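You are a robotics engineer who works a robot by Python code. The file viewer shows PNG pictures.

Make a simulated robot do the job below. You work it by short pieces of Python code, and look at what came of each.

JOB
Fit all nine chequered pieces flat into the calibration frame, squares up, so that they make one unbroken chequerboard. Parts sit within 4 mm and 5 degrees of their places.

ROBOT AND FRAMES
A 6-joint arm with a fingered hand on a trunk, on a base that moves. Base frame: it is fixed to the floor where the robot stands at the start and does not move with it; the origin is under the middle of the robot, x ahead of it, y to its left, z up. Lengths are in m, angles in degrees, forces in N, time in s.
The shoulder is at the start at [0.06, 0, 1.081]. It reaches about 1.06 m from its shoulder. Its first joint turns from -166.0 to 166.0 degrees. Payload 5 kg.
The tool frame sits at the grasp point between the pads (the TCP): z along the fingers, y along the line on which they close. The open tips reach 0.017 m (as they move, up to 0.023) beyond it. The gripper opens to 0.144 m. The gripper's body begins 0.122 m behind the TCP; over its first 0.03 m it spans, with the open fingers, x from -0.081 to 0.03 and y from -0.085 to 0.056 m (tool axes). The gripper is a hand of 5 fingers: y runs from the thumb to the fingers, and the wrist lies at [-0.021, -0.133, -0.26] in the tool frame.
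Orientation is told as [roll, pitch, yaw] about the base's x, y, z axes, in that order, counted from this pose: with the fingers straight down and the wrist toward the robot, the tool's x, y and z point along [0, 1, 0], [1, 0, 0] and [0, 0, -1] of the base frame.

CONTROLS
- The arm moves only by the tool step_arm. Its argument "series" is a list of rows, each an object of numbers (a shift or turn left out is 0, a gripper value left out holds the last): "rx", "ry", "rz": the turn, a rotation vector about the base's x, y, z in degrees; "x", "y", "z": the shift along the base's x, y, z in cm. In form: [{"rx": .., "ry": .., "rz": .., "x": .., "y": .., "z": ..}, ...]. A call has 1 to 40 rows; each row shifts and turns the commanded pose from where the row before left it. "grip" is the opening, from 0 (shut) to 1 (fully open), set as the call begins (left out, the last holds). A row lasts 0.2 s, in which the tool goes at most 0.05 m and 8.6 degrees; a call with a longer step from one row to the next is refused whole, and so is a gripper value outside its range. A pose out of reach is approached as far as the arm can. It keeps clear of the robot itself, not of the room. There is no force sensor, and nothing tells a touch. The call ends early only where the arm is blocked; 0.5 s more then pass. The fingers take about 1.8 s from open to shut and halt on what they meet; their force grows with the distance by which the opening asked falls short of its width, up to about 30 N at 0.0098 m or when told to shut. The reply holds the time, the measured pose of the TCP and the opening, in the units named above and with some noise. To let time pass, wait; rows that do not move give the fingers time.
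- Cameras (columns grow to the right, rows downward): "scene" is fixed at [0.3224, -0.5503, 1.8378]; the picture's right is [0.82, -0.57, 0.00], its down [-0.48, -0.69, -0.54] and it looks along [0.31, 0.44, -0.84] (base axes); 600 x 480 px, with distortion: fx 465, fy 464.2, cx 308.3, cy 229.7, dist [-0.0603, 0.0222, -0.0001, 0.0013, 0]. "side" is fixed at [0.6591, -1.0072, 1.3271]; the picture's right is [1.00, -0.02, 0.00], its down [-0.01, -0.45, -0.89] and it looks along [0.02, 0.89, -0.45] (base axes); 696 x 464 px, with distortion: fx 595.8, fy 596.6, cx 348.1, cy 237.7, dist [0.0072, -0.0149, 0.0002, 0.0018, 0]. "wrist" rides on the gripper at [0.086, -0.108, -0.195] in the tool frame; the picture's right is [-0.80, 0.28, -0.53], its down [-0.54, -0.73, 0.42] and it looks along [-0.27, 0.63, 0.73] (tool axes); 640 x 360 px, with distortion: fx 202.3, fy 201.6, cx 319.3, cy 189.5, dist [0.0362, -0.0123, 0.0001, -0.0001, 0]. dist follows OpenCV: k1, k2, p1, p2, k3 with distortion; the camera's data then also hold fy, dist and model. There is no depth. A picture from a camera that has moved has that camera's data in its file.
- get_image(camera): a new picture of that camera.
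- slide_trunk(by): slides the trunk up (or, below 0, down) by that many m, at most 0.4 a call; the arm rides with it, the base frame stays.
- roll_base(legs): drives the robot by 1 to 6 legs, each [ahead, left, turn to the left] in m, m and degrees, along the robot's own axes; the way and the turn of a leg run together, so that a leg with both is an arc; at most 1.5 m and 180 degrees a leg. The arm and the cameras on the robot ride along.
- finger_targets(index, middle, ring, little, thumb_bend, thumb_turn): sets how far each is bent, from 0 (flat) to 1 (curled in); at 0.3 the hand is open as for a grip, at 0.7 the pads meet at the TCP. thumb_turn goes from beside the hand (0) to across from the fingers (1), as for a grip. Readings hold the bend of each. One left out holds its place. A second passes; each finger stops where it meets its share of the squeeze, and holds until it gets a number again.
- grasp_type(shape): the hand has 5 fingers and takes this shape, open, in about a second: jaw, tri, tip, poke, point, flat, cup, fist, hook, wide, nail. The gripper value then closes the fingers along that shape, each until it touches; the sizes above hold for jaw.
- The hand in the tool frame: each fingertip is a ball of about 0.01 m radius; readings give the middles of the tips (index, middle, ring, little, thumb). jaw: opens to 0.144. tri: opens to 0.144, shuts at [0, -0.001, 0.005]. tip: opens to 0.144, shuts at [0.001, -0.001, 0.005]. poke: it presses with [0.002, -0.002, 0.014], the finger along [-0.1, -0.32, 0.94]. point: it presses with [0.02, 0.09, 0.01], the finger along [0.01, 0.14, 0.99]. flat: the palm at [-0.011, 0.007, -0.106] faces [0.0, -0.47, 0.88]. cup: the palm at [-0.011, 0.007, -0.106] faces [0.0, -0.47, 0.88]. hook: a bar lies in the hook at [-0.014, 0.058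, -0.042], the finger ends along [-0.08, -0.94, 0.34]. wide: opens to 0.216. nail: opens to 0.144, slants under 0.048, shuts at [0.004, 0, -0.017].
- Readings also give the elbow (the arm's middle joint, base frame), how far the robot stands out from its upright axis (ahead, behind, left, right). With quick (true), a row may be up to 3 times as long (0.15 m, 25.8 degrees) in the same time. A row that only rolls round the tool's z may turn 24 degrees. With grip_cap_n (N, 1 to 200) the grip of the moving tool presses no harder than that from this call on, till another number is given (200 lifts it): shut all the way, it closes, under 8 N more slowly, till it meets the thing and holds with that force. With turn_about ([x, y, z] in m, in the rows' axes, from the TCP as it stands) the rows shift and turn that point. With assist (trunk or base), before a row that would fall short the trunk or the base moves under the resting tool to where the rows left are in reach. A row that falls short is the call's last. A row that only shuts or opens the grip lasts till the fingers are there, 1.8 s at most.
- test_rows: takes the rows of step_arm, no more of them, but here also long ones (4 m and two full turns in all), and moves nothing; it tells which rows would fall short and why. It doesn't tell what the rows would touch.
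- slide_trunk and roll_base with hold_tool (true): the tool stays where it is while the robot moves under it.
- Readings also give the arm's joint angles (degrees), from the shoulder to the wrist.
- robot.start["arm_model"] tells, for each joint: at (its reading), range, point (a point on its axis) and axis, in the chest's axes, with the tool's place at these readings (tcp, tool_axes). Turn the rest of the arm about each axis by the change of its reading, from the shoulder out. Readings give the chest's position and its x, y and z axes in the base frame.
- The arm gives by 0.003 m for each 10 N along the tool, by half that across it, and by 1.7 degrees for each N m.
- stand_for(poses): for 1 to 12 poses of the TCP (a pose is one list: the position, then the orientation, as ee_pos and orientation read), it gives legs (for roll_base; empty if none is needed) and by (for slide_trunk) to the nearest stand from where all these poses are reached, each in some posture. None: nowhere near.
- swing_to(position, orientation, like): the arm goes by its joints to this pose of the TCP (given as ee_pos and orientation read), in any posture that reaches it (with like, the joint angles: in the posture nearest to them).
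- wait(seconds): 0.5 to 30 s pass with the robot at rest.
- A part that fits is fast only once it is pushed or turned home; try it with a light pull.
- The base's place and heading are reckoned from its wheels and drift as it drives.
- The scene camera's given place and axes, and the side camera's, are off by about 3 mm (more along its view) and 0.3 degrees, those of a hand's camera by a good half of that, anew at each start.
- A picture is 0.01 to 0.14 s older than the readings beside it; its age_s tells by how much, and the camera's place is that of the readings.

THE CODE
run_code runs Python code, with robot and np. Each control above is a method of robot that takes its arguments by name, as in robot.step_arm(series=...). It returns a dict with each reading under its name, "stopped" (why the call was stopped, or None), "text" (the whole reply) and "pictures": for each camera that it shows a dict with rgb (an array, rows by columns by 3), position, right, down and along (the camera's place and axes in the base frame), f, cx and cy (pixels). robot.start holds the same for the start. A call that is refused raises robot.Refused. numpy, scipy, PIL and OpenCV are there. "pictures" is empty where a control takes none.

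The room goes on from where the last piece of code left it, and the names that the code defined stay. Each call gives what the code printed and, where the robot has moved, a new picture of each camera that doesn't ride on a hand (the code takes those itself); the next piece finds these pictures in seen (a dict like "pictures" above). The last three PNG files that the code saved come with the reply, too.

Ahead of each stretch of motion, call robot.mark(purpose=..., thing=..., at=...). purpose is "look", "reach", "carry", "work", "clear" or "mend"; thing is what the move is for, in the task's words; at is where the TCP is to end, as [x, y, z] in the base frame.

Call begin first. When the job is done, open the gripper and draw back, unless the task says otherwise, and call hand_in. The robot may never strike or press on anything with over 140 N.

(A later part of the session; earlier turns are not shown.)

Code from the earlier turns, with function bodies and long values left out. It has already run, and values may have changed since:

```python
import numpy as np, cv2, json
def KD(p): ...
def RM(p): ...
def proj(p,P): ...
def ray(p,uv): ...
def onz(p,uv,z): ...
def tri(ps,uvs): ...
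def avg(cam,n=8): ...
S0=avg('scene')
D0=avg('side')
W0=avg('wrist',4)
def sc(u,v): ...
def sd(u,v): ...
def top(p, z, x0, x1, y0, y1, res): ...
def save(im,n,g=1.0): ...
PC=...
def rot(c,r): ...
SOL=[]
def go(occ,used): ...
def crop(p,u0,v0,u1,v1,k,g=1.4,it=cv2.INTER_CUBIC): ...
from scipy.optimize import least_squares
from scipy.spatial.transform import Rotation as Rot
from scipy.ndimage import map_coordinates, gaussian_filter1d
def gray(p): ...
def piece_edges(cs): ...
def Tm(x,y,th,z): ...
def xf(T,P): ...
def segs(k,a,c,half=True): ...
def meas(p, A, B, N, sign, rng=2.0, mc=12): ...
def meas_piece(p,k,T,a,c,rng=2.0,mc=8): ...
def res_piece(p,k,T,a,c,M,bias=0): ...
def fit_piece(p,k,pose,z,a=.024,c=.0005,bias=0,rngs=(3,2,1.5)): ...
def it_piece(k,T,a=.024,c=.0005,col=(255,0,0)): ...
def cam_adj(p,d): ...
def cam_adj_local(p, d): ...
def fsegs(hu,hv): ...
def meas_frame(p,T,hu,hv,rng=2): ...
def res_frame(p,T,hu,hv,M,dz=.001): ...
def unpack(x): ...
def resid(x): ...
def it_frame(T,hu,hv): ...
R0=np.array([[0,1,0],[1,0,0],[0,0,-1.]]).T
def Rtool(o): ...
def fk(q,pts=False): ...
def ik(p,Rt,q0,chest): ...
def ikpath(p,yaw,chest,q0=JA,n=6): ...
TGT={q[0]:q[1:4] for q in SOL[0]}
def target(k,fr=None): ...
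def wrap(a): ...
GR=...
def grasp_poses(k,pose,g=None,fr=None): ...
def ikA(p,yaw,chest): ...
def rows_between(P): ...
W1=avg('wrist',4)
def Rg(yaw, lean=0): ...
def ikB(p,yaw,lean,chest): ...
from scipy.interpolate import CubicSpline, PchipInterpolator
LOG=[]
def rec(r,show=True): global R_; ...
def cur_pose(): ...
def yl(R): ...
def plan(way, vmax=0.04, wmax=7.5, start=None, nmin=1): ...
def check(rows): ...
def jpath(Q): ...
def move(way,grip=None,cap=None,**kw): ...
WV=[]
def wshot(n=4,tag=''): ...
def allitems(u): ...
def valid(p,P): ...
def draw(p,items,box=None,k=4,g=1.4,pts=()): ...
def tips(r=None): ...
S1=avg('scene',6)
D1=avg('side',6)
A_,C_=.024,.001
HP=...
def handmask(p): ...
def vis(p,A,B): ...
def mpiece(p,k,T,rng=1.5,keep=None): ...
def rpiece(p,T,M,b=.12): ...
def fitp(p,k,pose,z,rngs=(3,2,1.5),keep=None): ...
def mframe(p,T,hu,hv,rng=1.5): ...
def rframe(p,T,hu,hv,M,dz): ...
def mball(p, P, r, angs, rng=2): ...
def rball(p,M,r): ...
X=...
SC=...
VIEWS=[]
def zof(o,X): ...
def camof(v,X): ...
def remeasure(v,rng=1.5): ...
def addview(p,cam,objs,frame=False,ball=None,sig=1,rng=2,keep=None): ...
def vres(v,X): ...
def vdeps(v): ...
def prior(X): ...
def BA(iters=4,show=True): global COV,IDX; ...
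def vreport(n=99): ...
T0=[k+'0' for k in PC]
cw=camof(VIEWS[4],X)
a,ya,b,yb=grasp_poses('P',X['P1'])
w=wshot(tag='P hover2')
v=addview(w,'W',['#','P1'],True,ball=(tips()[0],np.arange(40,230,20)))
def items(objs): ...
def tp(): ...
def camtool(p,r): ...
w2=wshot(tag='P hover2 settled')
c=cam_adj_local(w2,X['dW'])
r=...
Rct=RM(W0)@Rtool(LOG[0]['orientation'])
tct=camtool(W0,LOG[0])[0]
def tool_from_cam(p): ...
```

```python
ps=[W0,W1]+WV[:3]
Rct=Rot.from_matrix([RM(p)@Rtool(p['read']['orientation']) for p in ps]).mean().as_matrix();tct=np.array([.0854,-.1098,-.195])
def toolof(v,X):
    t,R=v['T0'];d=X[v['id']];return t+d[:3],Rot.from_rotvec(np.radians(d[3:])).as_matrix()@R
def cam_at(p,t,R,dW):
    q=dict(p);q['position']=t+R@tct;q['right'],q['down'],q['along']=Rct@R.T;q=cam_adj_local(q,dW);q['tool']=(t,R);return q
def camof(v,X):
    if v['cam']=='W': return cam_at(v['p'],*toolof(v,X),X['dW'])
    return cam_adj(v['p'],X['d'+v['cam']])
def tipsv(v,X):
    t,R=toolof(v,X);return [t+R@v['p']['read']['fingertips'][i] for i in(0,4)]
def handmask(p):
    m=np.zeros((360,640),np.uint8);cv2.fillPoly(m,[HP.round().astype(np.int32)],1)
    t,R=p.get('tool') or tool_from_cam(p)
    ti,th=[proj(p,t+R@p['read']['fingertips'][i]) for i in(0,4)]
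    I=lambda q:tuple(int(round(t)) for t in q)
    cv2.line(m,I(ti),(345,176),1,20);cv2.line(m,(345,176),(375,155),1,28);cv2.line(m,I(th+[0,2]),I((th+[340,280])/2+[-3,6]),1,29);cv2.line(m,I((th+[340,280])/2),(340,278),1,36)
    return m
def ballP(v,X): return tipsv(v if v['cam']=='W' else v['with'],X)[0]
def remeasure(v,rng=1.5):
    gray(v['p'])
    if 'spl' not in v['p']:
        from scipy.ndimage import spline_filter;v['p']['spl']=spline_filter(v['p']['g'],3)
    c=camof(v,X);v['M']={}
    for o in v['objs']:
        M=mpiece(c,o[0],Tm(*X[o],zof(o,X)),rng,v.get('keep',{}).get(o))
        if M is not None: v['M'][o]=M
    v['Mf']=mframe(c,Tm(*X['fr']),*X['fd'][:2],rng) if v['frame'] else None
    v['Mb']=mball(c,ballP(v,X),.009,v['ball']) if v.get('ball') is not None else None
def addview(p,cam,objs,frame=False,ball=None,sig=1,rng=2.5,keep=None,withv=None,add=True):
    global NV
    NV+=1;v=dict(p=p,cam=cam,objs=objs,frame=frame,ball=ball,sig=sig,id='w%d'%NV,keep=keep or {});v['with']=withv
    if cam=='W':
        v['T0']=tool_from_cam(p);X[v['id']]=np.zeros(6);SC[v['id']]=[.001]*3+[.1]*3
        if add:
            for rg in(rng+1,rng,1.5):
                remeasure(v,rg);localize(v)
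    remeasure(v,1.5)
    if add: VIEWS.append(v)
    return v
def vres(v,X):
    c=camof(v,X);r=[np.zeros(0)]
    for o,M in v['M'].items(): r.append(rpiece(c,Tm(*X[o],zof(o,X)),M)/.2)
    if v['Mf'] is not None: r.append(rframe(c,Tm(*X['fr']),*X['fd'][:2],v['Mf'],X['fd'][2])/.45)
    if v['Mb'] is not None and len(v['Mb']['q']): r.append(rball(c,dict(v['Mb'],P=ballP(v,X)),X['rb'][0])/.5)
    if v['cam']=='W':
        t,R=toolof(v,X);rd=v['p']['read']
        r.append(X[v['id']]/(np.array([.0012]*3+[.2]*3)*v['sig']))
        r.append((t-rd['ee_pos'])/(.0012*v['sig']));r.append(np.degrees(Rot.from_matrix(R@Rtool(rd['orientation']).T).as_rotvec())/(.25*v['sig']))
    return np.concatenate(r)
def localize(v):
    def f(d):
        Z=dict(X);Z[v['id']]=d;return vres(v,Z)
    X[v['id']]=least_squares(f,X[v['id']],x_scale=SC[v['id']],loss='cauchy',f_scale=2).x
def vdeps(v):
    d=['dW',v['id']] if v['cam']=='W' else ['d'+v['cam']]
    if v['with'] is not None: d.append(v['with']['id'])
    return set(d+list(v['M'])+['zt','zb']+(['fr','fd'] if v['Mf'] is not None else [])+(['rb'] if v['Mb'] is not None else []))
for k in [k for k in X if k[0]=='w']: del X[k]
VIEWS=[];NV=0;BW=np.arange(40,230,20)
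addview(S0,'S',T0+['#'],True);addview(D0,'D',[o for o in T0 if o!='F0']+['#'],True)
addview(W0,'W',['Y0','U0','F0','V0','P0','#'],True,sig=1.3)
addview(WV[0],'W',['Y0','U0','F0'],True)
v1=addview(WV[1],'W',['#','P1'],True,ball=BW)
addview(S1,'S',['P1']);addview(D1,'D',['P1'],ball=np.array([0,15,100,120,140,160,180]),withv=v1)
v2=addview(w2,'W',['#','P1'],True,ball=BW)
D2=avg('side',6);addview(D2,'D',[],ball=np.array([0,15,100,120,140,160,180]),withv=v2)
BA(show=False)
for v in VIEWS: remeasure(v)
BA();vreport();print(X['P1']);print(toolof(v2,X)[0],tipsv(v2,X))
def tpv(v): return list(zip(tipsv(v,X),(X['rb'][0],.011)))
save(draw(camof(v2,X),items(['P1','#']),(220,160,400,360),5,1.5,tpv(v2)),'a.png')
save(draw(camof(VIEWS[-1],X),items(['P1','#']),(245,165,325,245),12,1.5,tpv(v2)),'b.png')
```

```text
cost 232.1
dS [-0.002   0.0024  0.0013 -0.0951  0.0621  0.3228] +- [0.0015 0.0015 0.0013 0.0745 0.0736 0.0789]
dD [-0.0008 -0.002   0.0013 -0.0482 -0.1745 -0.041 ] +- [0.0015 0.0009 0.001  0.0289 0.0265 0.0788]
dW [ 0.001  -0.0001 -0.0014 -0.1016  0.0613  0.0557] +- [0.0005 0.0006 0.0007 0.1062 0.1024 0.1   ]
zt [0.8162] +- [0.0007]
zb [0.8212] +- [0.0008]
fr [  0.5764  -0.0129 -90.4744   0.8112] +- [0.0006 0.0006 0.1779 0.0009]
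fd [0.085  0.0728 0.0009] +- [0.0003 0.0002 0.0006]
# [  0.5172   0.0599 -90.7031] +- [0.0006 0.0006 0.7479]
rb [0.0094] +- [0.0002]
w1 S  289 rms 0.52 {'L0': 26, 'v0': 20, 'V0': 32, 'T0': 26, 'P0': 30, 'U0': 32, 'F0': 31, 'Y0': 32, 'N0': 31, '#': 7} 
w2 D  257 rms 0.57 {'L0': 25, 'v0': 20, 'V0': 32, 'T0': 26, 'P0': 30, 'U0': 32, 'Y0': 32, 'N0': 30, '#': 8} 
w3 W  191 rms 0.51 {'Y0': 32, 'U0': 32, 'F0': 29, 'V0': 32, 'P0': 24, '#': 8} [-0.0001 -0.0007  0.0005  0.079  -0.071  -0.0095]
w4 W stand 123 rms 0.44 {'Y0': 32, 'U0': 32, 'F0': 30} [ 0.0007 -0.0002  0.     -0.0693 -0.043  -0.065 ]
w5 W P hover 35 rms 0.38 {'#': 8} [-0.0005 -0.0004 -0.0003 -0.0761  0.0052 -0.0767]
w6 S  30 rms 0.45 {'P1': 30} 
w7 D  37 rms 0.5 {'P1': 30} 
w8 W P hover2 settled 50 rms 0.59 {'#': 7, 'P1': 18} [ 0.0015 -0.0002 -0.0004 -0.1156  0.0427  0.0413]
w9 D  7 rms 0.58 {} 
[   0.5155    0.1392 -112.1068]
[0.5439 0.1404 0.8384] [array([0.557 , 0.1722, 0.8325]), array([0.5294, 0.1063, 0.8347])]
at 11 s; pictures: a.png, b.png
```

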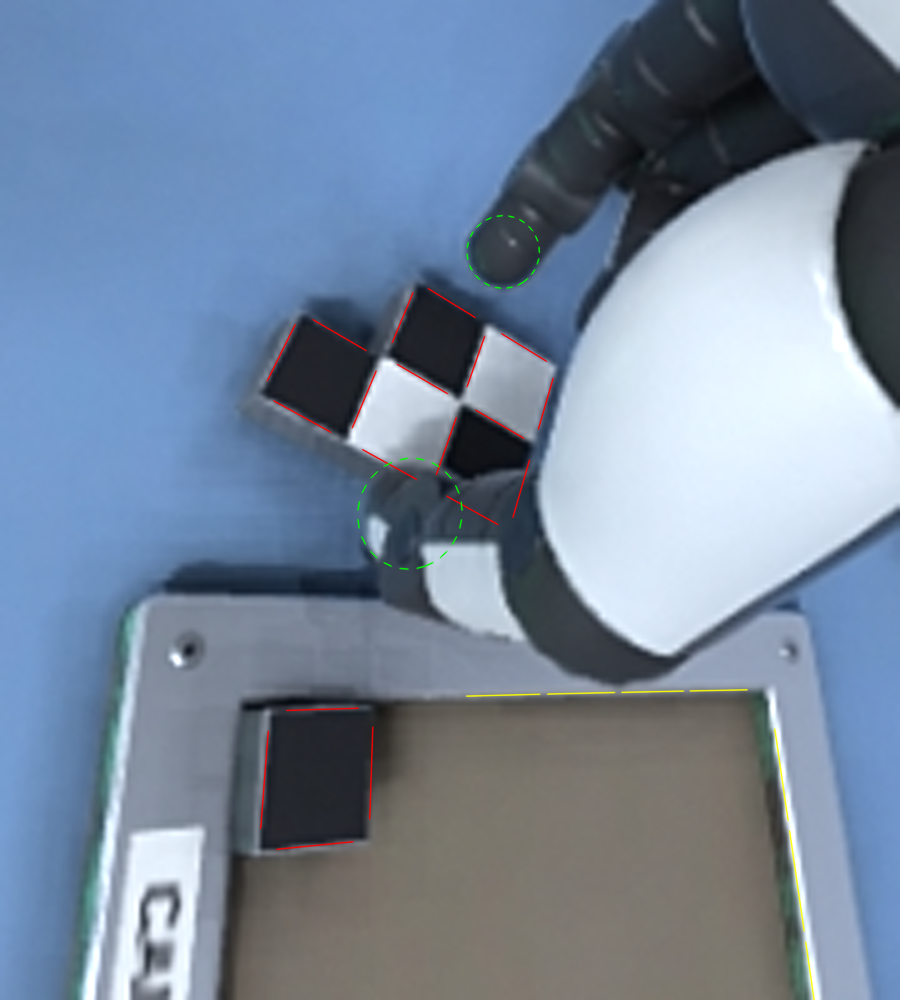

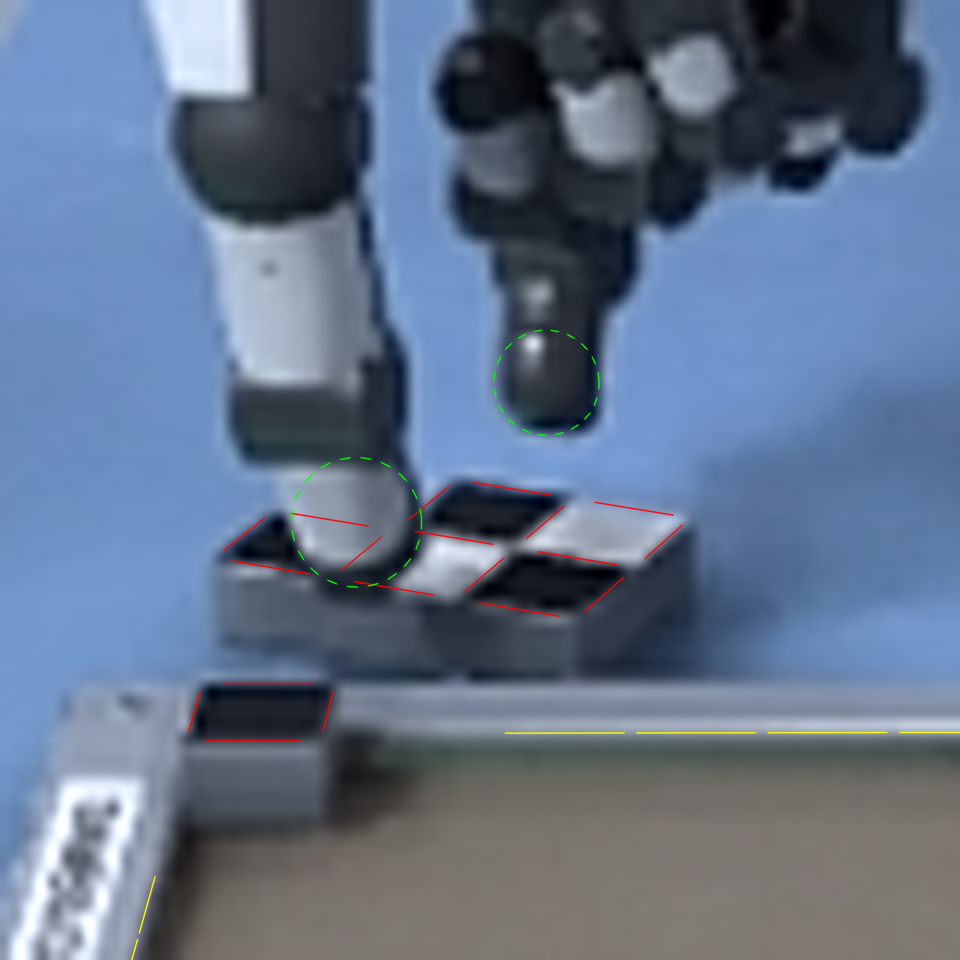

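```python
FRc=X['fr'].copy()
a,ya,b,yb=grasp_poses('P',X['P1'])
EST=toolof(v2,X)
def mv(way,grip=None,cap=None,**kw):
    # from the best estimate of the pose; keeps a dead-reckoned estimate
    global EST
    r=move(way,grip,cap,start=EST,**kw);wl=way[-1];EST=(np.array(wl[:3],float),Rg(wl[3],wl[4]));return r
def setgrip(g,cap=None,n=1):
    a={} if cap is None else {'grip_cap_n':cap}
    return rec(robot.step_arm(series=[{'x':0}]*n,grip=g,**a))
def look(objs,frame=True,tag='',add=True,keep=None,ball=None):
    global EST
    p=wshot(3,tag);v=addview(p,'W',objs,frame,keep=keep,ball=ball)
    if not add: VIEWS.pop()
    t,R=toolof(v,X);r=vres(v,X)
    print(tag,'tool',t,Rot.from_matrix(R@R0.T).as_euler('xyz',degrees=True).round(2),'vs dead-reck mm',((t-EST[0])*1000).round(1),np.degrees(Rot.from_matrix(R@EST[1].T).as_rotvec()).round(2),'rms',np.sqrt((r**2).mean()).round(2),{o:len(M['q']) for o,M in v['M'].items()})
    return v
r=mv([[*a,.8178,ya,0]],vmax=.008)
v3=look(['#','P1'],tag='P down')
print(tipsv(v3,X),a,ya)
save(draw(camof(v3,X),items(['P1','#']),(220,160,400,360),5,1.5,tpv(v3)),'a.png')
```

```text
t 12.3 pos [0.5448, 0.1408, 0.8177] ori [0.1, -0.3, 68.0] w 0.0521 tips [-0.0003, 0.0344, 0.0058] [0.0006, -0.0371, 0.0038] q [-0.9, -1.5, 0.0, 128.9, 34.0, 56.1, -114.4] chest [0.0745, 0.0003, 0.9409] stop None
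P down tool [0.5443 0.1403 0.8177] [ 0.14 -0.3  67.99] vs dead-reck mm [-0.2 -0.1 -0.1] [0.33 0.02 0.1 ] rms 0.49 {'#': 7, 'P1': 15}
[array([0.5575, 0.1721, 0.812 ]), array([0.5299, 0.1061, 0.8137])] [0.5445 0.1404] 67.89317370674121
at 12 s; pictures: scene, side, a.png
```

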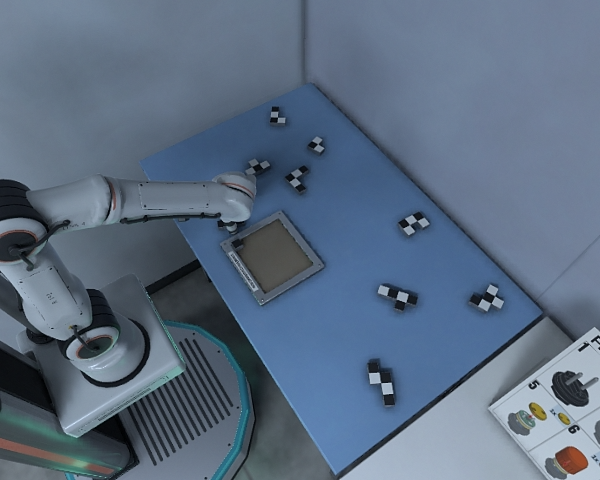

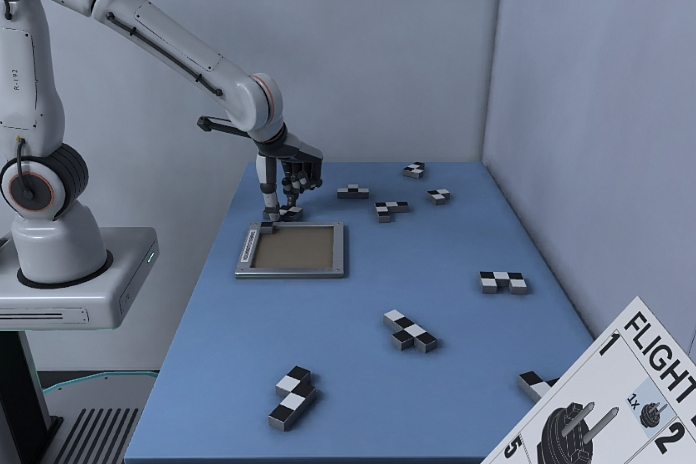

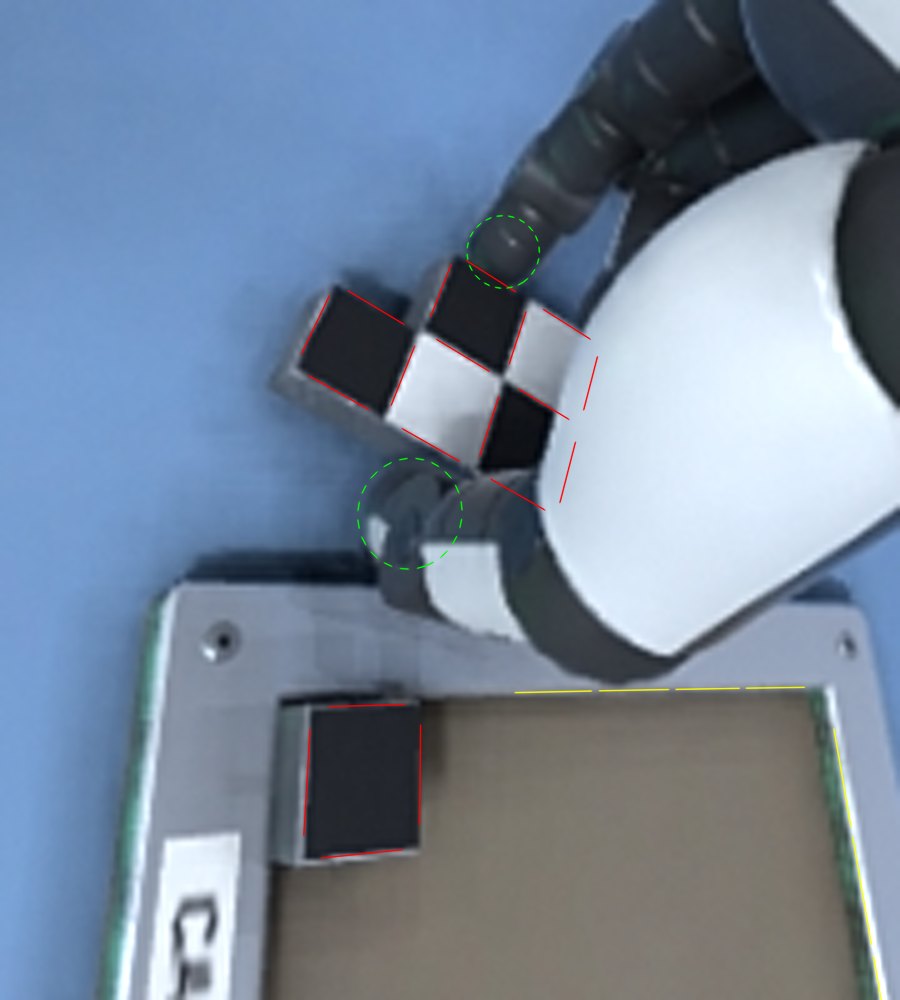

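```python
def T44(t,R):
    T=np.eye(4);T[:3,:3]=R;T[:3,3]=t;return T
def fit_held(p,k,Tth,sig=(.003,3),rngs=(3,2,1.5)):
    # piece pose in the tool frame from a wrist picture alone
    gray(p);c=cam_at(p,np.zeros(3),np.eye(3),X['dW']);c.pop('spl',None);d=np.zeros(6);ctr=np.array([0,0,.005])
    def TT(d):
        R=Rot.from_rotvec(np.radians(d[3:])).as_matrix();return T44(ctr-R@ctr+d[:3],R)@Tth
    for rg in rngs:
        M=mpiece(c,k,TT(d),rg)
        if M is None: print('no edges');return Tth
        o=least_squares(lambda d:np.r_[rpiece(c,TT(d),M)/.15,d[:3]/sig[0],d[3:]/sig[1]],d,loss='soft_l1',f_scale=2,x_scale=[.001]*3+[1]*3);d=o.x
    sd_=np.sqrt(np.diag(np.linalg.inv(o.jac.T@o.jac)))
    print('held',k,'shift mm',(d[:3]*1000).round(2),'turn',d[3:].round(2),'+-',(sd_[:3]*1000).round(2),sd_[3:].round(2),'n',len(M['q']),'rms',np.sqrt((o.fun[:-6]**2).mean()).round(2))
    return TT(d)
def show_held(p,k,Tth,name='a.png',box=(250,160,370,290),kk=7):
    c=cam_at(p,np.zeros(3),np.eye(3),X['dW']);ft=p['read']['fingertips']
    save(draw(c,[it_piece(k,Tth,c=.001)],box,kk,1.5,[(np.array(ft[0]),.0094),(np.array(ft[4]),.0105)]),name)
TH=np.linalg.inv(T44(*toolof(v3,X)))@Tm(*X['P1'],X['zt'][0])
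r=setgrip(0,10)
p=wshot(3,'P shut');TH1=fit_held(p,'P',TH);show_held(p,'P',TH1)
robot.mark(purpose='carry',thing='chequered piece (P shape)',at=[float(b[0]),float(b[1]),.823])
r=mv([[*a,.85,ya,0]],vmax=.015)
p=wshot(3,'P lifted');TH2=fit_held(p,'P',TH1);show_held(p,'P',TH2,'b.png')
```

```text
t 13.6 pos [0.5452, 0.1413, 0.8179] ori [0.1, -0.3, 68.0] w 0.044 tips [0.0003, 0.031, 0.0062] [-0.0002, -0.0325, 0.0042] q [-1.0, -1.5, 0.0, 128.9, 34.0, 56.1, -114.3] chest [0.0745, 0.0003, 0.9409] stop None
held P shift mm [0.09 0.07 1.17] turn [-0.18 -0.26 -0.51] +- [0.63 0.8  1.38] [0.82 1.24 0.28] n 14 rms 0.38
t 14.9 pos [0.5444, 0.1408, 0.8514] ori [0.1, -0.3, 68.0] w 0.0436 tips [0.0003, 0.031, 0.0062] [-0.0002, -0.0325, 0.0042] q [-0.9, -4.5, 0.0, 126.9, 29.7, 60.1, -110.8] chest [0.0745, 0.0003, 0.9409] stop None
held P shift mm [ 0.11 -0.31 -0.55] turn [0.13 0.55 0.25] +- [0.44 0.63 1.04] [0.74 0.79 0.27] n 15 rms 0.25
at 15 s; pictures: scene, side, a.png, b.png
```

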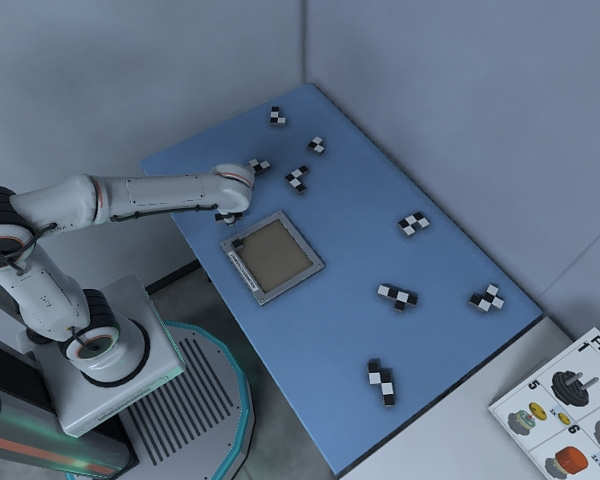

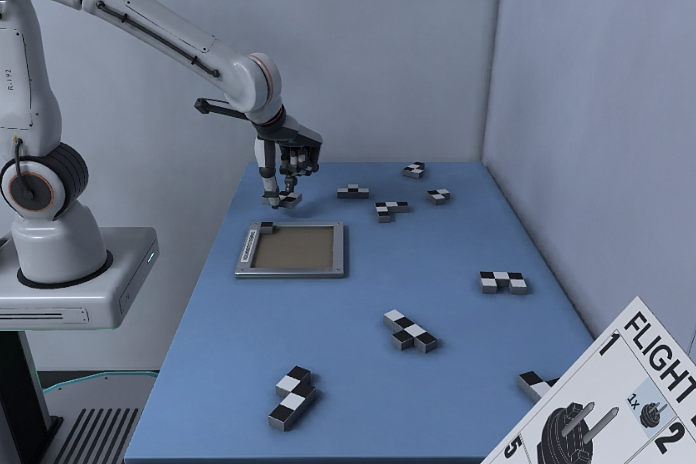

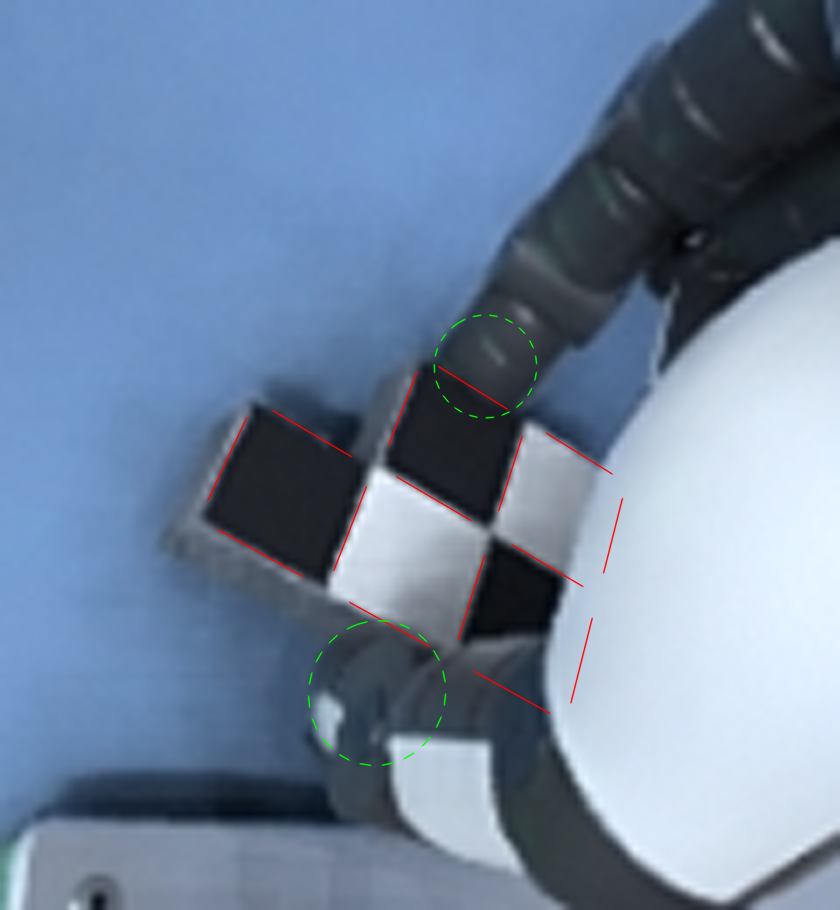

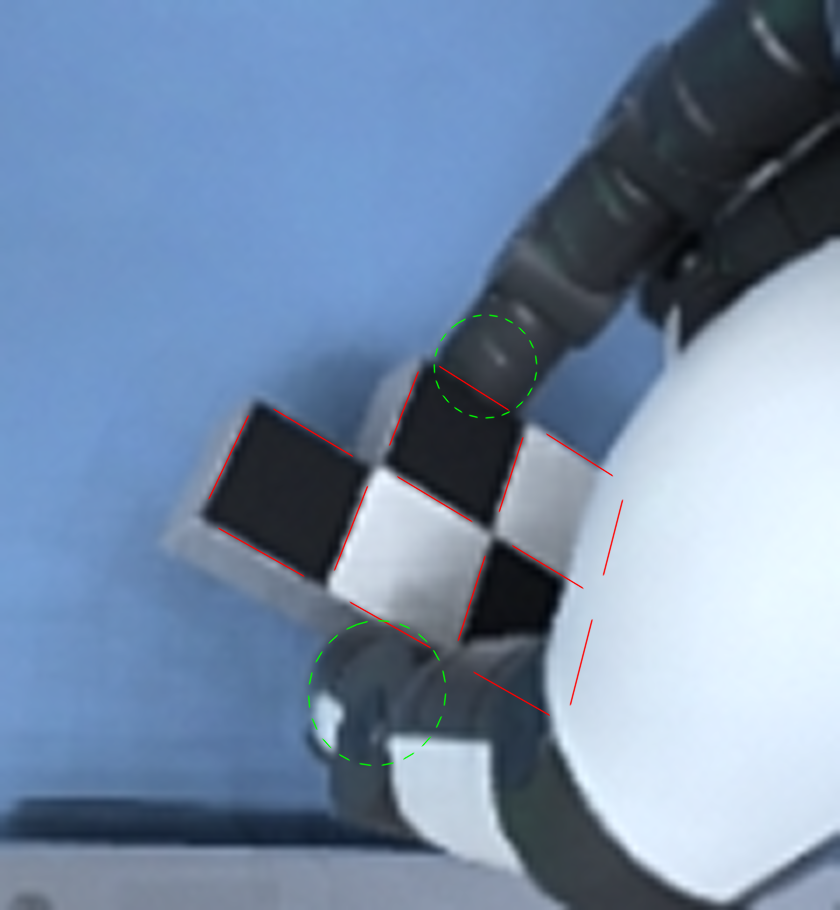

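```python
_plan0=plan
def plan(way,vmax=.04,wmax=7.5,start=None,nmin=1,Rend=None):
    p0,Rc=start or cur_pose();y0,l0=yl(Rc)
    W=np.array([[*p0,y0,l0]]+[list(w) for w in way],float)
    d=np.diff(W,axis=0);L=np.maximum(np.maximum(np.linalg.norm(d[:,:3],axis=1)/vmax,np.hypot(d[:,3],d[:,4])/wmax),1e-3)
    f=PchipInterpolator(np.r_[0,np.cumsum(L)],W)
    ss=np.linspace(0,L.sum(),600);Q=f(ss);dq=np.diff(Q,axis=0)
    c=np.r_[0,np.cumsum(np.maximum(np.linalg.norm(dq[:,:3],axis=1)/vmax,np.hypot(dq[:,3],dq[:,4])/wmax)+1e-9)]
    n=max(int(np.ceil(c[-1]+1.6)) if c[-1]>1 else int(np.ceil(c[-1])),nmin)
    v=np.minimum(1,np.minimum(np.arange(n)+1,n-np.arange(n))/2.6);v=v/v.sum()*c[-1]
    Q=f(np.interp(np.cumsum(v),c,ss));Q[-1]=W[-1]
    ev=Rot.from_matrix(Rc@Rg(y0,l0).T).as_rotvec();ee=np.zeros(3) if Rend is None else Rot.from_matrix(Rend@Rg(*W[-1,3:]).T).as_rotvec()
    rows=[];pp,Rp=p0,Rc
    for i,q in enumerate(Q):
        t=min(1,(i+1)/max(1,n*.6))
        Rn=Rot.from_rotvec(ev*(1-t)+ee*t).as_matrix()@Rg(q[3],q[4])
        rv=np.degrees(Rot.from_matrix(Rn@Rp.T).as_rotvec());dp=(q[:3]-pp)*100
        rows.append({k:float(round(t,4)) for k,t in zip(('x','y','z','rx','ry','rz'),np.r_[dp,rv])});pp,Rp=q[:3],Rn
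    return rows,Q
def mv(way,grip=None,cap=None,Rend=None,**kw):
    global EST
    r=move(way,grip,cap,start=EST,Rend=Rend,**kw);wl=way[-1];EST=(np.array(wl[:3],float),Rg(wl[3],wl[4]) if Rend is None else Rend);return r
def wp(T,dz=0): return [T[0,3],T[1,3],T[2,3]+dz,*yl(T[:3,:3])]
def fit_held(p,k,Tth,sig=(.0012,.002,.0005,.4,1.2,2),rngs=(3,2,1.5)):
    gray(p);c=cam_at(p,np.zeros(3),np.eye(3),X['dW']);c.pop('spl',None);c.pop('occ',None);d=np.zeros(6);ctr=np.array([0,0,.005])
    def TT(d):
        R=Rot.from_rotvec(np.radians(d[3:])).as_matrix();return T44(ctr-R@ctr+d[:3],R)@Tth
    for rg in rngs:
        M=mpiece(c,k,TT(d),rg)
        if M is None: print('no edges');return Tth
        o=least_squares(lambda d:np.r_[rpiece(c,TT(d),M)/.15,d/sig],d,loss='soft_l1',f_scale=2,x_scale=[.001]*3+[1]*3);d=o.x
    sd_=np.sqrt(np.diag(np.linalg.inv(o.jac.T@o.jac)))
    print('held',k,'shift mm',(d[:3]*1000).round(2),'turn',d[3:].round(2),'+-',(sd_[:3]*1000).round(2),sd_[3:].round(2),'n',len(M['q']),'rms',np.sqrt((o.fun[:-6]**2).mean()).round(2))
    return TT(d)
def fillpiece(m,c,k,T,grow=.001):
    for i,j,_ in PC.get(k,[(0,0,0)]):
        P=np.array([[i*A_+a*(.012+grow),j*A_+b*(.012+grow),z] for a in(-1,1) for b in(-1,1) for z in(0,-.016)]);P=xf(T,P)
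        if valid(c,P).all(): cv2.fillConvexPoly(m,cv2.convexHull(np.clip(proj(c,P),-2000,2000).round().astype(np.int32)),1)
def vis(p,A,B,extra=None):
    ok=valid(p,A)&valid(p,B);H,W=p['rgb'].shape[:2];m=np.zeros((H,W),np.uint8)
    if 'read' in p and p['f']<300:
        m=handmask(p)
        if 'occ' in p: fillpiece(m,p,p['occ'][0],T44(*p['tool'])@p['occ'][1],.002)
    for k,T in extra or []: fillpiece(m,p,k,T,.003)
    for P in(A,B,(A+B)/2):
        q=np.clip(np.nan_to_num(proj(p,P)),[0,0],[W-1,H-1]).round().astype(int);ok&=m[q[:,1],q[:,0]]==0
    return ok
def mframe(p,T,hu,hv,rng=1.5):
    A,B,N=fsegs(hu,hv);Aw,Bw=xf(T,A),xf(T,B);ok=vis(p,Aw,Bw,[(o[0],Tm(*X[o],X['zb'][0])) for o in p.get('placed',[])])
    if not ok.any(): return None
    q=np.zeros((len(A),2));n=q.copy();st=np.zeros(len(A))
    q[ok],n[ok],st[ok]=meas(p,Aw[ok],Bw[ok],N[ok]@T[:3,:3].T,np.ones(ok.sum()),rng,6)
    return (q,n,st) if (st>0).sum()>1 else None
def prior(X):
    f=X['fr'];b=xf(Tm(*f),[-.072,-.06,0])
    return np.concatenate([X['dS']/([.003]*3+[.25]*3),X['dD']/([.003]*3+[.25]*3),X['dW']/([.002]*3+[.2]*3),[(X['fd'][2]-.001)/.001,(X['rb'][0]-.009)/.001],(X['#'][:2]-b[:2])/.00015,[(X['#'][2]-f[2])/.05]])
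import inspect
def BA(iters=3,show=True):
    global COV,IDX
    ks=list(X);IDX={};n=0
    for k in ks: IDX[k]=n;n+=len(X[k])
    sc_=np.concatenate([SC.get(k,[.001,.001,.5]) for k in ks])
    for it in range(iters):
        H=np.eye(n)*1e-4;g=np.zeros(n);cost=0
        for fn,deps,rob in [(lambda Z,v=v:vres(v,Z),vdeps(v),True) for v in VIEWS]+[(prior,{'dS','dD','dW','fd','rb','fr','#'},False)]:
            r0=fn(X);J=[];ix=[]
            if not len(r0): continue
            for k in deps:
                for i in range(len(X[k])):
                    Z=dict(X);Z[k]=X[k].copy();Z[k][i]+=sc_[IDX[k]+i]*1e-3;J.append((fn(Z)-r0)/1e-3);ix.append(IDX[k]+i)
            J=np.array(J).T;wt=1/(1+(r0/2)**2) if rob else np.ones(len(r0))
            H[np.ix_(ix,ix)]+=J.T@(J*wt[:,None]);g[ix]+=J.T@(wt*r0);cost+=(wt*r0**2).sum()
        d=-np.linalg.solve(H,g)*sc_
        for k in ks: X[k]=X[k]+d[IDX[k]:IDX[k]+len(X[k])]
    COV=np.sqrt(np.diag(np.linalg.inv(H)))*sc_
    if show:
        print('cost',round(cost,1))
        for k in ('dW','zt','zb','fr','fd'): print(k,X[k],'+-',COV[IDX[k]:IDX[k]+len(X[k])])
PLACED=[]
CELLS={q[0]:q[4] for q in SOL[0]};CELLS['#']={(0,0)}
def keepfn(k,placed):
    r,a,b=TGT[k] if k!='#' else (0,0,0);occ=set().union(*[CELLS[o[0]] for o in placed+['#']])
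    def f(E):
        out=[]
        for e in E:
            c=rot((round(e[0]+e[2]/2),round(e[1]+e[3]/2)),r);out.append(not(e[4] and (c[0]+a,c[1]+b) in occ))
        return np.array(out)
    return f
def look(objs,frame=True,tag='',add=True,ball=None,held=None,p=None):
    p=p or wshot(3,tag);p['placed']=list(PLACED)
    if held: p['occ']=held
    v=addview(p,'W',objs,frame,keep={o:keepfn(o[0],list(PLACED)) for o in PLACED+['#']},ball=ball)
    if not add: VIEWS.pop()
    rep(v);return v
def rep(v):
    t,R=toolof(v,X);r=vres(v,X)
    print(v['p']['tag'],'tool',t,Rot.from_matrix(R@R0.T).as_euler('xyz',degrees=True).round(2),'vs dead-reck mm',((t-EST[0])*1000).round(1),np.degrees(Rot.from_matrix(R@EST[1].T).as_rotvec()).round(2),'rms',np.sqrt((r**2).mean()).round(2),{o:len(M['q']) for o,M in v['M'].items()},'fr',0 if v['Mf'] is None else (v['Mf'][2]>0).sum())
def ptarget(k): return Tm(*target(k,X['fr']),X['zb'][0])
def perr(k,Tp):
    Tt=ptarget(k);c=np.array([[i*A_,j*A_,0] for i,j,_ in PC[k]]).mean(0)
    print(k,'piece - place: mm',((xf(Tp,c)-xf(Tt,c))*1000).round(2),'deg',np.degrees(Rot.from_matrix(Tp[:3,:3]@Tt[:3,:3].T).as_rotvec()).round(2))
BA()
TH=np.linalg.inv(T44(*toolof(v3,X)))@Tm(*X['P1'],X['zt'][0]);TH[2,3]+=.0004
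TH2=fit_held(WV[-1],'P',TH)
Tt=ptarget('P')@np.linalg.inv(TH2);print(wp(Tt))
way=[[.60,.045,.865,-8,0],[Tt[0,3]+.006,Tt[1,3]+.004,.853,-80,0],wp(Tt,.012)]
rows,Q=plan(way,start=EST,Rend=Tt[:3,:3]);print(len(rows),check(rows));print(jpath(Q).round(0)[::2])
```

```text
cost 239.7
dW [ 0.001  -0.0001 -0.0016 -0.1047  0.0498  0.0578] +- [0.0005 0.0005 0.0007 0.1039 0.0982 0.0956]
zt [0.8161] +- [0.0007]
zb [0.8212] +- [0.0007]
fr [  0.5764  -0.0128 -90.5796   0.8109] +- [0.0005 0.0005 0.131  0.0009]
fd [0.0849 0.0728 0.0007] +- [0.0002 0.0002 0.0005]
held P shift mm [ 0.27 -0.34  0.03] turn [ 0.    0.24 -0.26] +- [0.2  0.28 0.44] [0.35 0.53 0.24] n 15 rms 0.25
[np.float64(0.537477302858012), np.float64(-0.04859267341701003), np.float64(0.8231749081405031), np.float64(-90.72146570416005), np.float64(-0.10798694327760518)]
23 (True, 'every row is in reach')
[[  -1.   -5.  127.   30.   58. -107.    0.]
 [  -0.   -7.  129.   31.   50.  -94.    0.]
 [  -1.   -9.  130.   29.   40.  -75.    0.]
 [  -2.  -11.  132.   19.   31.  -49.    0.]
 [  -4.  -13.  133.   -2.   27.  -13.    0.]
 [  -7.  -13.  133.  -28.   30.   23.    0.]
 [ -10.  -13.  133.  -46.   38.   48.    0.]
 [ -11.  -12.  132.  -55.   49.   64.    0.]
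 [ -12.  -11.  132.  -60.   60.   75.    0.]
 [ -13.   -9.  130.  -63.   70.   84.    0.]
 [ -13.   -5.  127.  -63.   80.   91.    0.]
 [ -12.   -1.  125.  -62.   83.   97.    0.]]
at 15 s; pictures: scene, side
```

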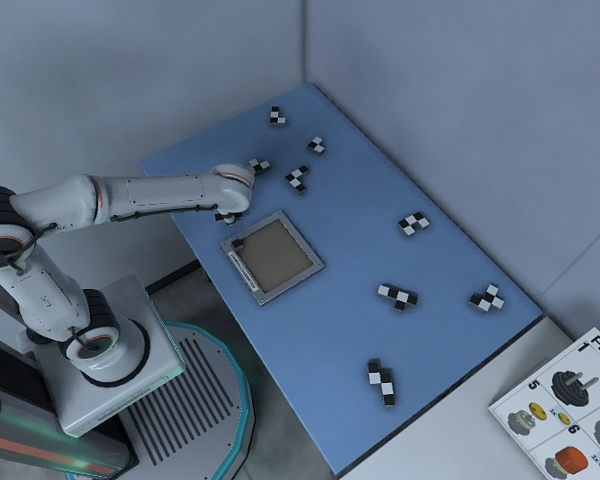

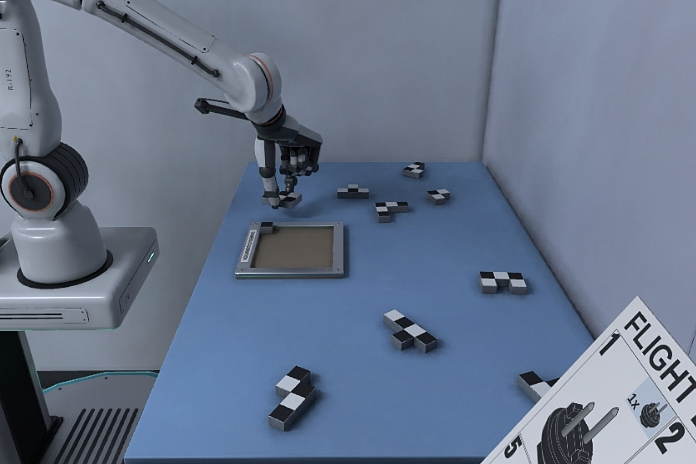

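```python
robot.mark(purpose='carry',thing='chequered piece (P shape)',at=[float(t) for t in Tt[:3,3]])
r=mv(way,Rend=Tt[:3,:3])
p=wshot(3,'P over');TH2=fit_held(p,'P',TH)
v=look(['#','N0','Y0'],held=('P',TH2),p=p)
perr('P',T44(*toolof(v,X))@TH2)
save(draw(camof(v,X),items(['#','N0','Y0'])+[it_piece('P',T44(*toolof(v,X))@TH2,c=.001,col=(0,255,0))],(150,60,470,360),4,1.4),'a.png')
```

```text
t 20.2 pos [0.5384, -0.0495, 0.8347] ori [-0.4, -0.7, -90.6] w 0.0438 tips [0.0003, 0.031, 0.0062] [-0.0002, -0.0325, 0.0042] q [-12.8, -0.8, 0.0, 125.3, -63.2, 84.0, 97.3] chest [0.0745, 0.0002, 0.9409] stop None
held P shift mm [ 0.44 -0.57 -0.07] turn [0.1  0.09 0.01] +- [0.22 0.29 0.46] [0.38 0.64 0.34] n 13 rms 0.47
P over tool [ 0.5389 -0.0507  0.8357] [ -0.24  -0.9  -90.6 ] vs dead-reck mm [ 1.4 -2.1  0.5] [-0.61  0.14  0.12] rms 1.21 {'#': 3, 'N0': 25, 'Y0': 31} fr 16
P piece - place: mm [ 1.62 -1.91 12.58] deg [-0.52  0.28 -0.15]
at 20 s; pictures: scene, side, a.png
```

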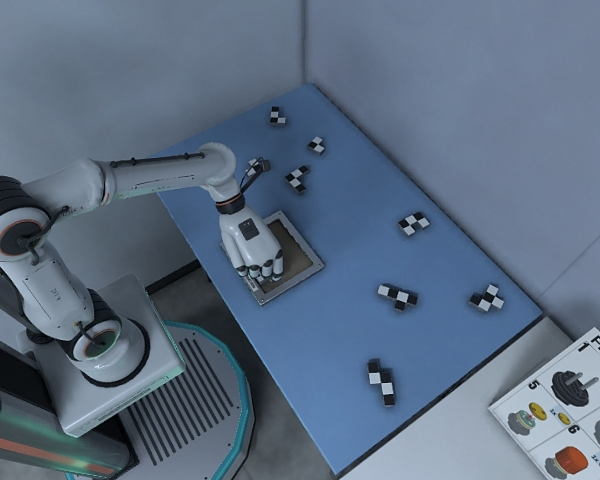

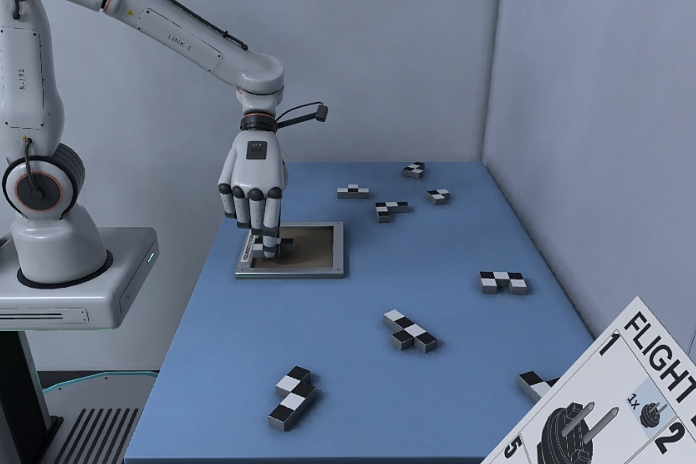

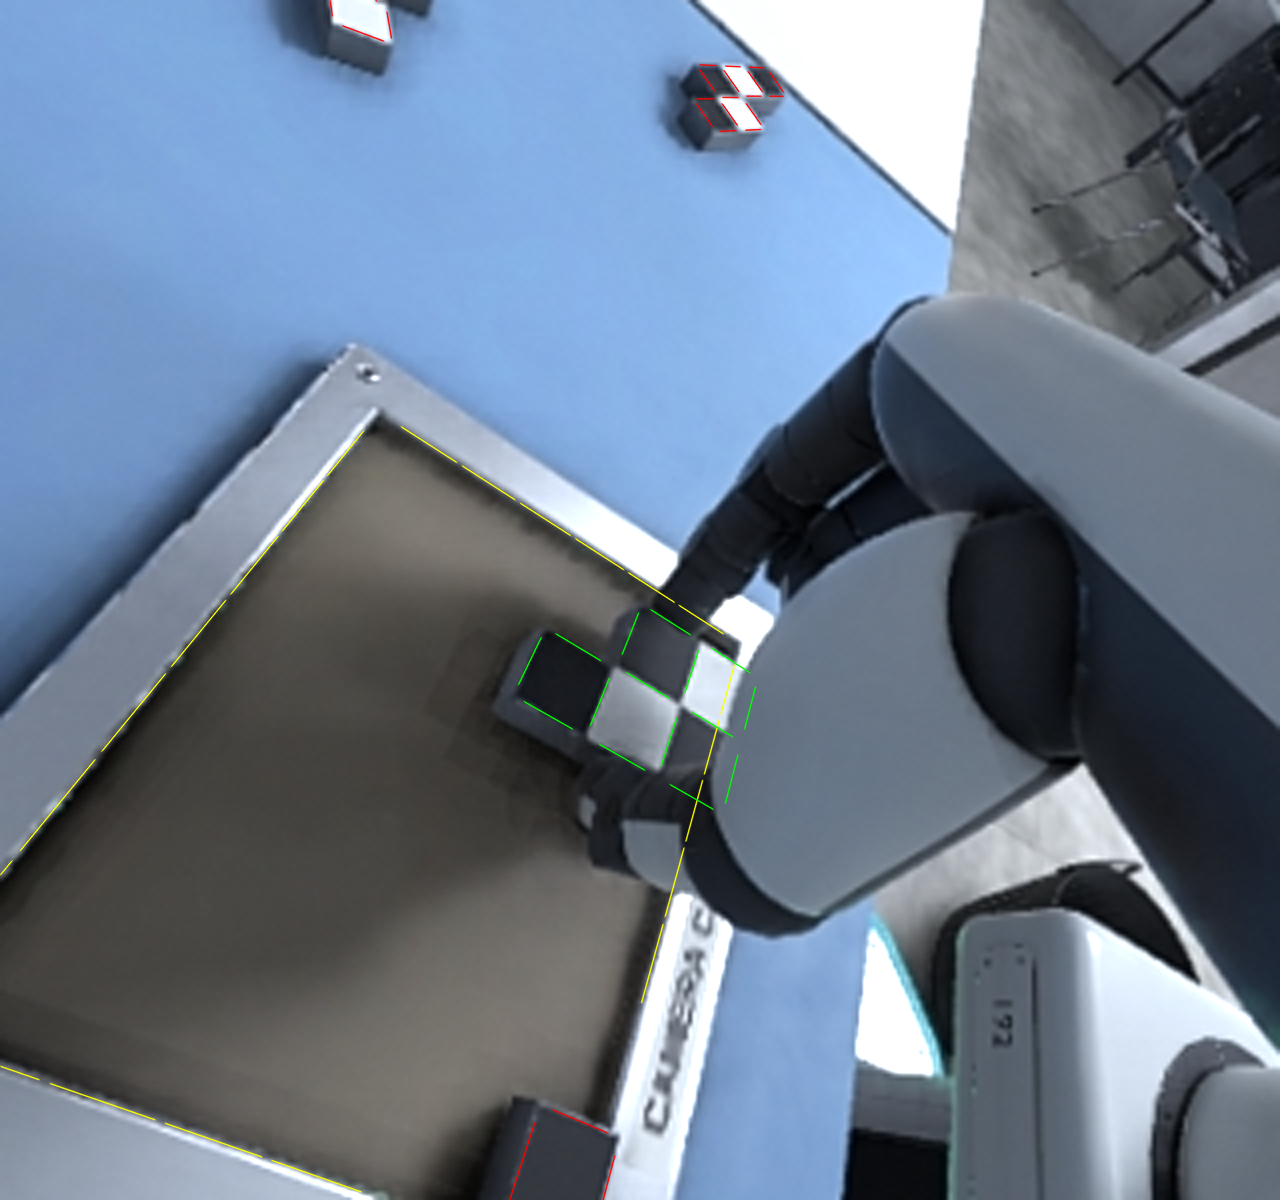

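```python
def capsules(t,R,rd):
    i=np.array(rd['fingertips'][0]);h=np.array(rd['fingertips'][4]);W=np.array([-.021,-.133,-.26])
    c=[(i,i+[0,.004,-.025],.0125),(i+[0,.004,-.025],[.006,i[1]*.6+.022,-.05],.0145),([.006,i[1]*.6+.022,-.05],[.012,.025,-.09],.015),(h,h+[0,-.004,-.028],.014),(h+[0,-.004,-.028],[0,-.055,-.10],.018),
       ([-.015,.035,-.04],[-.062,.03,-.06],.017),([-.015,0,-.05],[-.055,0,-.07],.017),([-.015,.03,-.07],[-.062,.025,-.085],.018),([-.025,.005,-.105],[-.02,-.06,-.17],.052),([-.02,-.06,-.17],W,.05),([.086,-.108,-.2],[0,-.1,-.2],.022)]
    c=[(t+R@a,t+R@b,r) for a,b,r in c];c.append((t+R@W,np.array(rd['elbow']),.06));return c
def unhidden(o,P,caps):
    d=P-o;L=np.linalg.norm(d,axis=1);d=d/L[:,None];ok=np.ones(len(P),bool)
    for a,b,r in caps:
        for s_ in np.linspace(0,1,int(np.linalg.norm(b-a)/r*3)+2):
            c=a+(b-a)*s_-o;t=np.minimum(d@c,L);ok&=np.linalg.norm(c-d*t[:,None],axis=1)>r
    return ok
_vis=vis
def vis(p,A,B,extra=None):
    ok=_vis(p,A,B,extra)
    if 'caps' in p:
        for P in(A,B): ok&=unhidden(p['position'],P,p['caps'])
    if 'occw' in p:
        m=np.zeros(p['rgb'].shape[:2],np.uint8);fillpiece(m,p,*p['occw'],.002)
        for P in(A,B):
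            q=np.clip(proj(p,P),[0,0],np.array(m.shape[::-1])-1).round().astype(int);ok&=m[q[:,1],q[:,0]]==0
    return ok
def mpiece(p,k,T,rng=1.5,keep=None):
    A,B,E=segs(k,A_,C_);N=np.c_[E[:,2:4],np.zeros(len(E))]@T[:3,:3].T;Aw,Bw=xf(T,A),xf(T,B)
    ok=vis(p,Aw,Bw)
    if keep is not None: ok&=keep(E)
    if not ok.any(): return None
    q,n,st=meas(p,Aw[ok],Bw[ok],N[ok],1-2*E[ok,5],rng,8)
    c=proj(p,(Aw[ok]+Bw[ok])/2-N[ok]*.006);g=map_coordinates(gray(p),[c[:,1],c[:,0]],order=1,mode='nearest')
    good=(st>0)&np.where(E[ok,5]>0,g>75,g<66)
    if good.sum()<2: return None
    return dict(m=((A+B)/2)[ok][good],q=q[good],n=n[good],w=np.minimum(st[good]/30,1),s=2*E[ok,5][good]-1,E=E[ok][good])
def dT(d,Tth):
    ctr=np.array([0,0,.005]);R=Rot.from_rotvec(np.radians(d[3:])).as_matrix();return T44(ctr-R@ctr+d[:3],R)@Tth
def joint(v,k,Tth,sig=(.0012,.002,.0005,.4,1.2,2),fixed=None,draw_=True):
    # hand pose and held piece from the wrist, side and scene pictures together
    F=fixed or {'S':avg('scene',3),'D':avg('side',3)};v['fixed']=F;rd=v['p']['read']
    x=np.r_[X[v['id']],np.zeros(6)];c0=cam_at(v['p'],np.zeros(3),np.eye(3),X['dW']);c0.pop('occ',None)
    def st(x):
        Z=dict(X);Z[v['id']]=x[:6];return Z,T44(*toolof(v,Z)),dT(x[6:],Tth)
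    for rg in(2.5,1.5,1.2):
        Z,Tt_,Th=st(x);Mh=mpiece(c0,k,Th,rg);CF={};MF={}
        for n in F:
            gray(F[n]);CF[n]=cam_adj(F[n],X['d'+n]);CF[n]['caps']=capsules(*toolof(v,Z),rd);MF[n]=mpiece(CF[n],k,Tt_@Th,min(rg,1.6))
        def f(x):
            Z,Tt_,Th=st(x);r=[vres(v,Z),x[6:]/sig]
            if Mh: r.append(rpiece(c0,Th,Mh)/.15)
            for n in F:
                if MF[n]: r.append(rpiece(CF[n],Tt_@Th,MF[n])/.2)
            return np.concatenate(r)
        o=least_squares(f,x,x_scale=([.001]*3+[.3]*3)*2,loss='cauchy',f_scale=2);x=o.x
        X[v['id']]=x[:6].copy();remeasure(v)
    Z,Tt_,Th=st(x);cov=np.linalg.inv(o.jac.T@o.jac);cc=np.array([[i*A_,j*A_,0] for i,j,_ in PC[k]]).mean(0)
    def g(x):
        _,a,b=st(x);return np.r_[xf(a@b,cc)*1000,np.degrees(Rot.from_matrix((a@b)[:3,:3]@(Tt_@Th)[:3,:3].T).as_rotvec())]
    J=np.array([(g(x+e*1e-6)-g(x))/1e-6 for e in np.eye(12)]).T
    print('in hand',(x[6:9]*1000).round(2),x[9:].round(2),'edges',{n:(0 if M is None else (len(M['q']),np.sqrt((rpiece(CF[n],Tt_@Th,M)**2).mean()).round(2))) for n,M in MF.items()},'wrist',0 if Mh is None else len(Mh['q']),'sd',np.sqrt(np.diag(J@cov@J.T)).round(2))
    rep(v);perr(k,Tt_@Th)
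    if draw_:
        its=items(PLACED+['#'])+[it_piece(k,Tt_@Th,c=.001,col=(0,255,0))]
        a=draw(CF['D'],its,(228,200,352,286),7);b=draw(CF['S'],its,(214,204,332,312),6,1.6);c=draw(camof(v,X),its,(170,120,440,360),4,1.4)
        im=np.zeros((1250,1950,3),np.uint8);im[:960,:1080]=c;im[:602,1082:1950]=a;im[602:1250,1082:1790]=b;save(im,'a.png')
    return Th
def vres(v,X):
    c=camof(v,X);r=[np.zeros(0)]
    for o,M in v['M'].items(): r.append(rpiece(c,Tm(*X[o],zof(o,X)),M)/.2)
    if v['Mf'] is not None:
        near=v['cam']=='W' and np.linalg.norm(v['T0'][0][:2]-X['fr'][:2])<.25
        r.append(rframe(c,Tm(*X['fr']),*X['fd'][:2],v['Mf'],X['fd'][2])/(1.0 if near else .45))
    if v['Mb'] is not None and len(v['Mb']['q']): r.append(rball(c,dict(v['Mb'],P=ballP(v,X)),X['rb'][0])/.5)
    if v['cam']=='W':
        t,R=toolof(v,X);rd=v['p']['read']
        r.append(X[v['id']]/(np.array([.0012]*3+[.2]*3)*v['sig']))
        r.append((t-rd['ee_pos'])/(.0012*v['sig']));r.append(np.degrees(Rot.from_matrix(R@Rtool(rd['orientation']).T).as_rotvec())/(.25*v['sig']))
    return np.concatenate(r)
c=camof(v,X);print('frame res',res_frame(c,Tm(*X['fr']),*X['fd'][:2],v['Mf'],X['fd'][2]).round(1))
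for o,M in v['M'].items(): print(o,rpiece(c,Tm(*X[o],zof(o,X)),M).round(1))
TH2=joint(v,'P',TH)
```

```text
frame res [ 1.5  0.   0.   0.   0.   0.5  0.6  0.7 -1.4 -0.4 -0.5 -0.3  0.7  0.5  0.4  0.4  0.   0.   1.3  1.2  0.6  0.2]
# [-0.1  0.1 -0.1]
N0 [ 0.  -0.1 -0.1  0.1  0.1  0.2 -0.   0.1  0.2 -0.1 -0.3 -0.1 -0.3  0.1 -0.1  0.2  0.   0.1  0.1 -0.1  0.1  0.1 -0.   0.2 -0. ]
Y0 [-0.   0.1  0.2 -0.1 -0.  -0.1 -0.  -0.1  0.1  0.1 -0.1  1.3  0.4 -0.1 -0.3 -0.  -0.  -0.1  0.2  0.  -0.2 -0.1 -0.1 -0.1  0.1  0.2  0.   0.2 -0.
 -0.2  0. ]
in hand [ 0.51 -0.68 -0.23] [ 0.19  0.67 -0.23] edges {'S': 0, 'D': (15, np.float64(0.17))} wrist 14 sd [0.14 0.21 0.19 0.38 0.41 0.3 ]
P over tool [ 0.5388 -0.0506  0.8359] [ -0.25  -0.88 -90.59] vs dead-reck mm [ 1.4 -2.1  0.7] [-0.59  0.15  0.13] rms 1.0 {'#': 3, 'N0': 25, 'Y0': 31} fr 16
P piece - place: mm [ 1.58 -1.75 12.94] deg [-0.41 -0.28  0.11]
at 20 s; pictures: a.png
```

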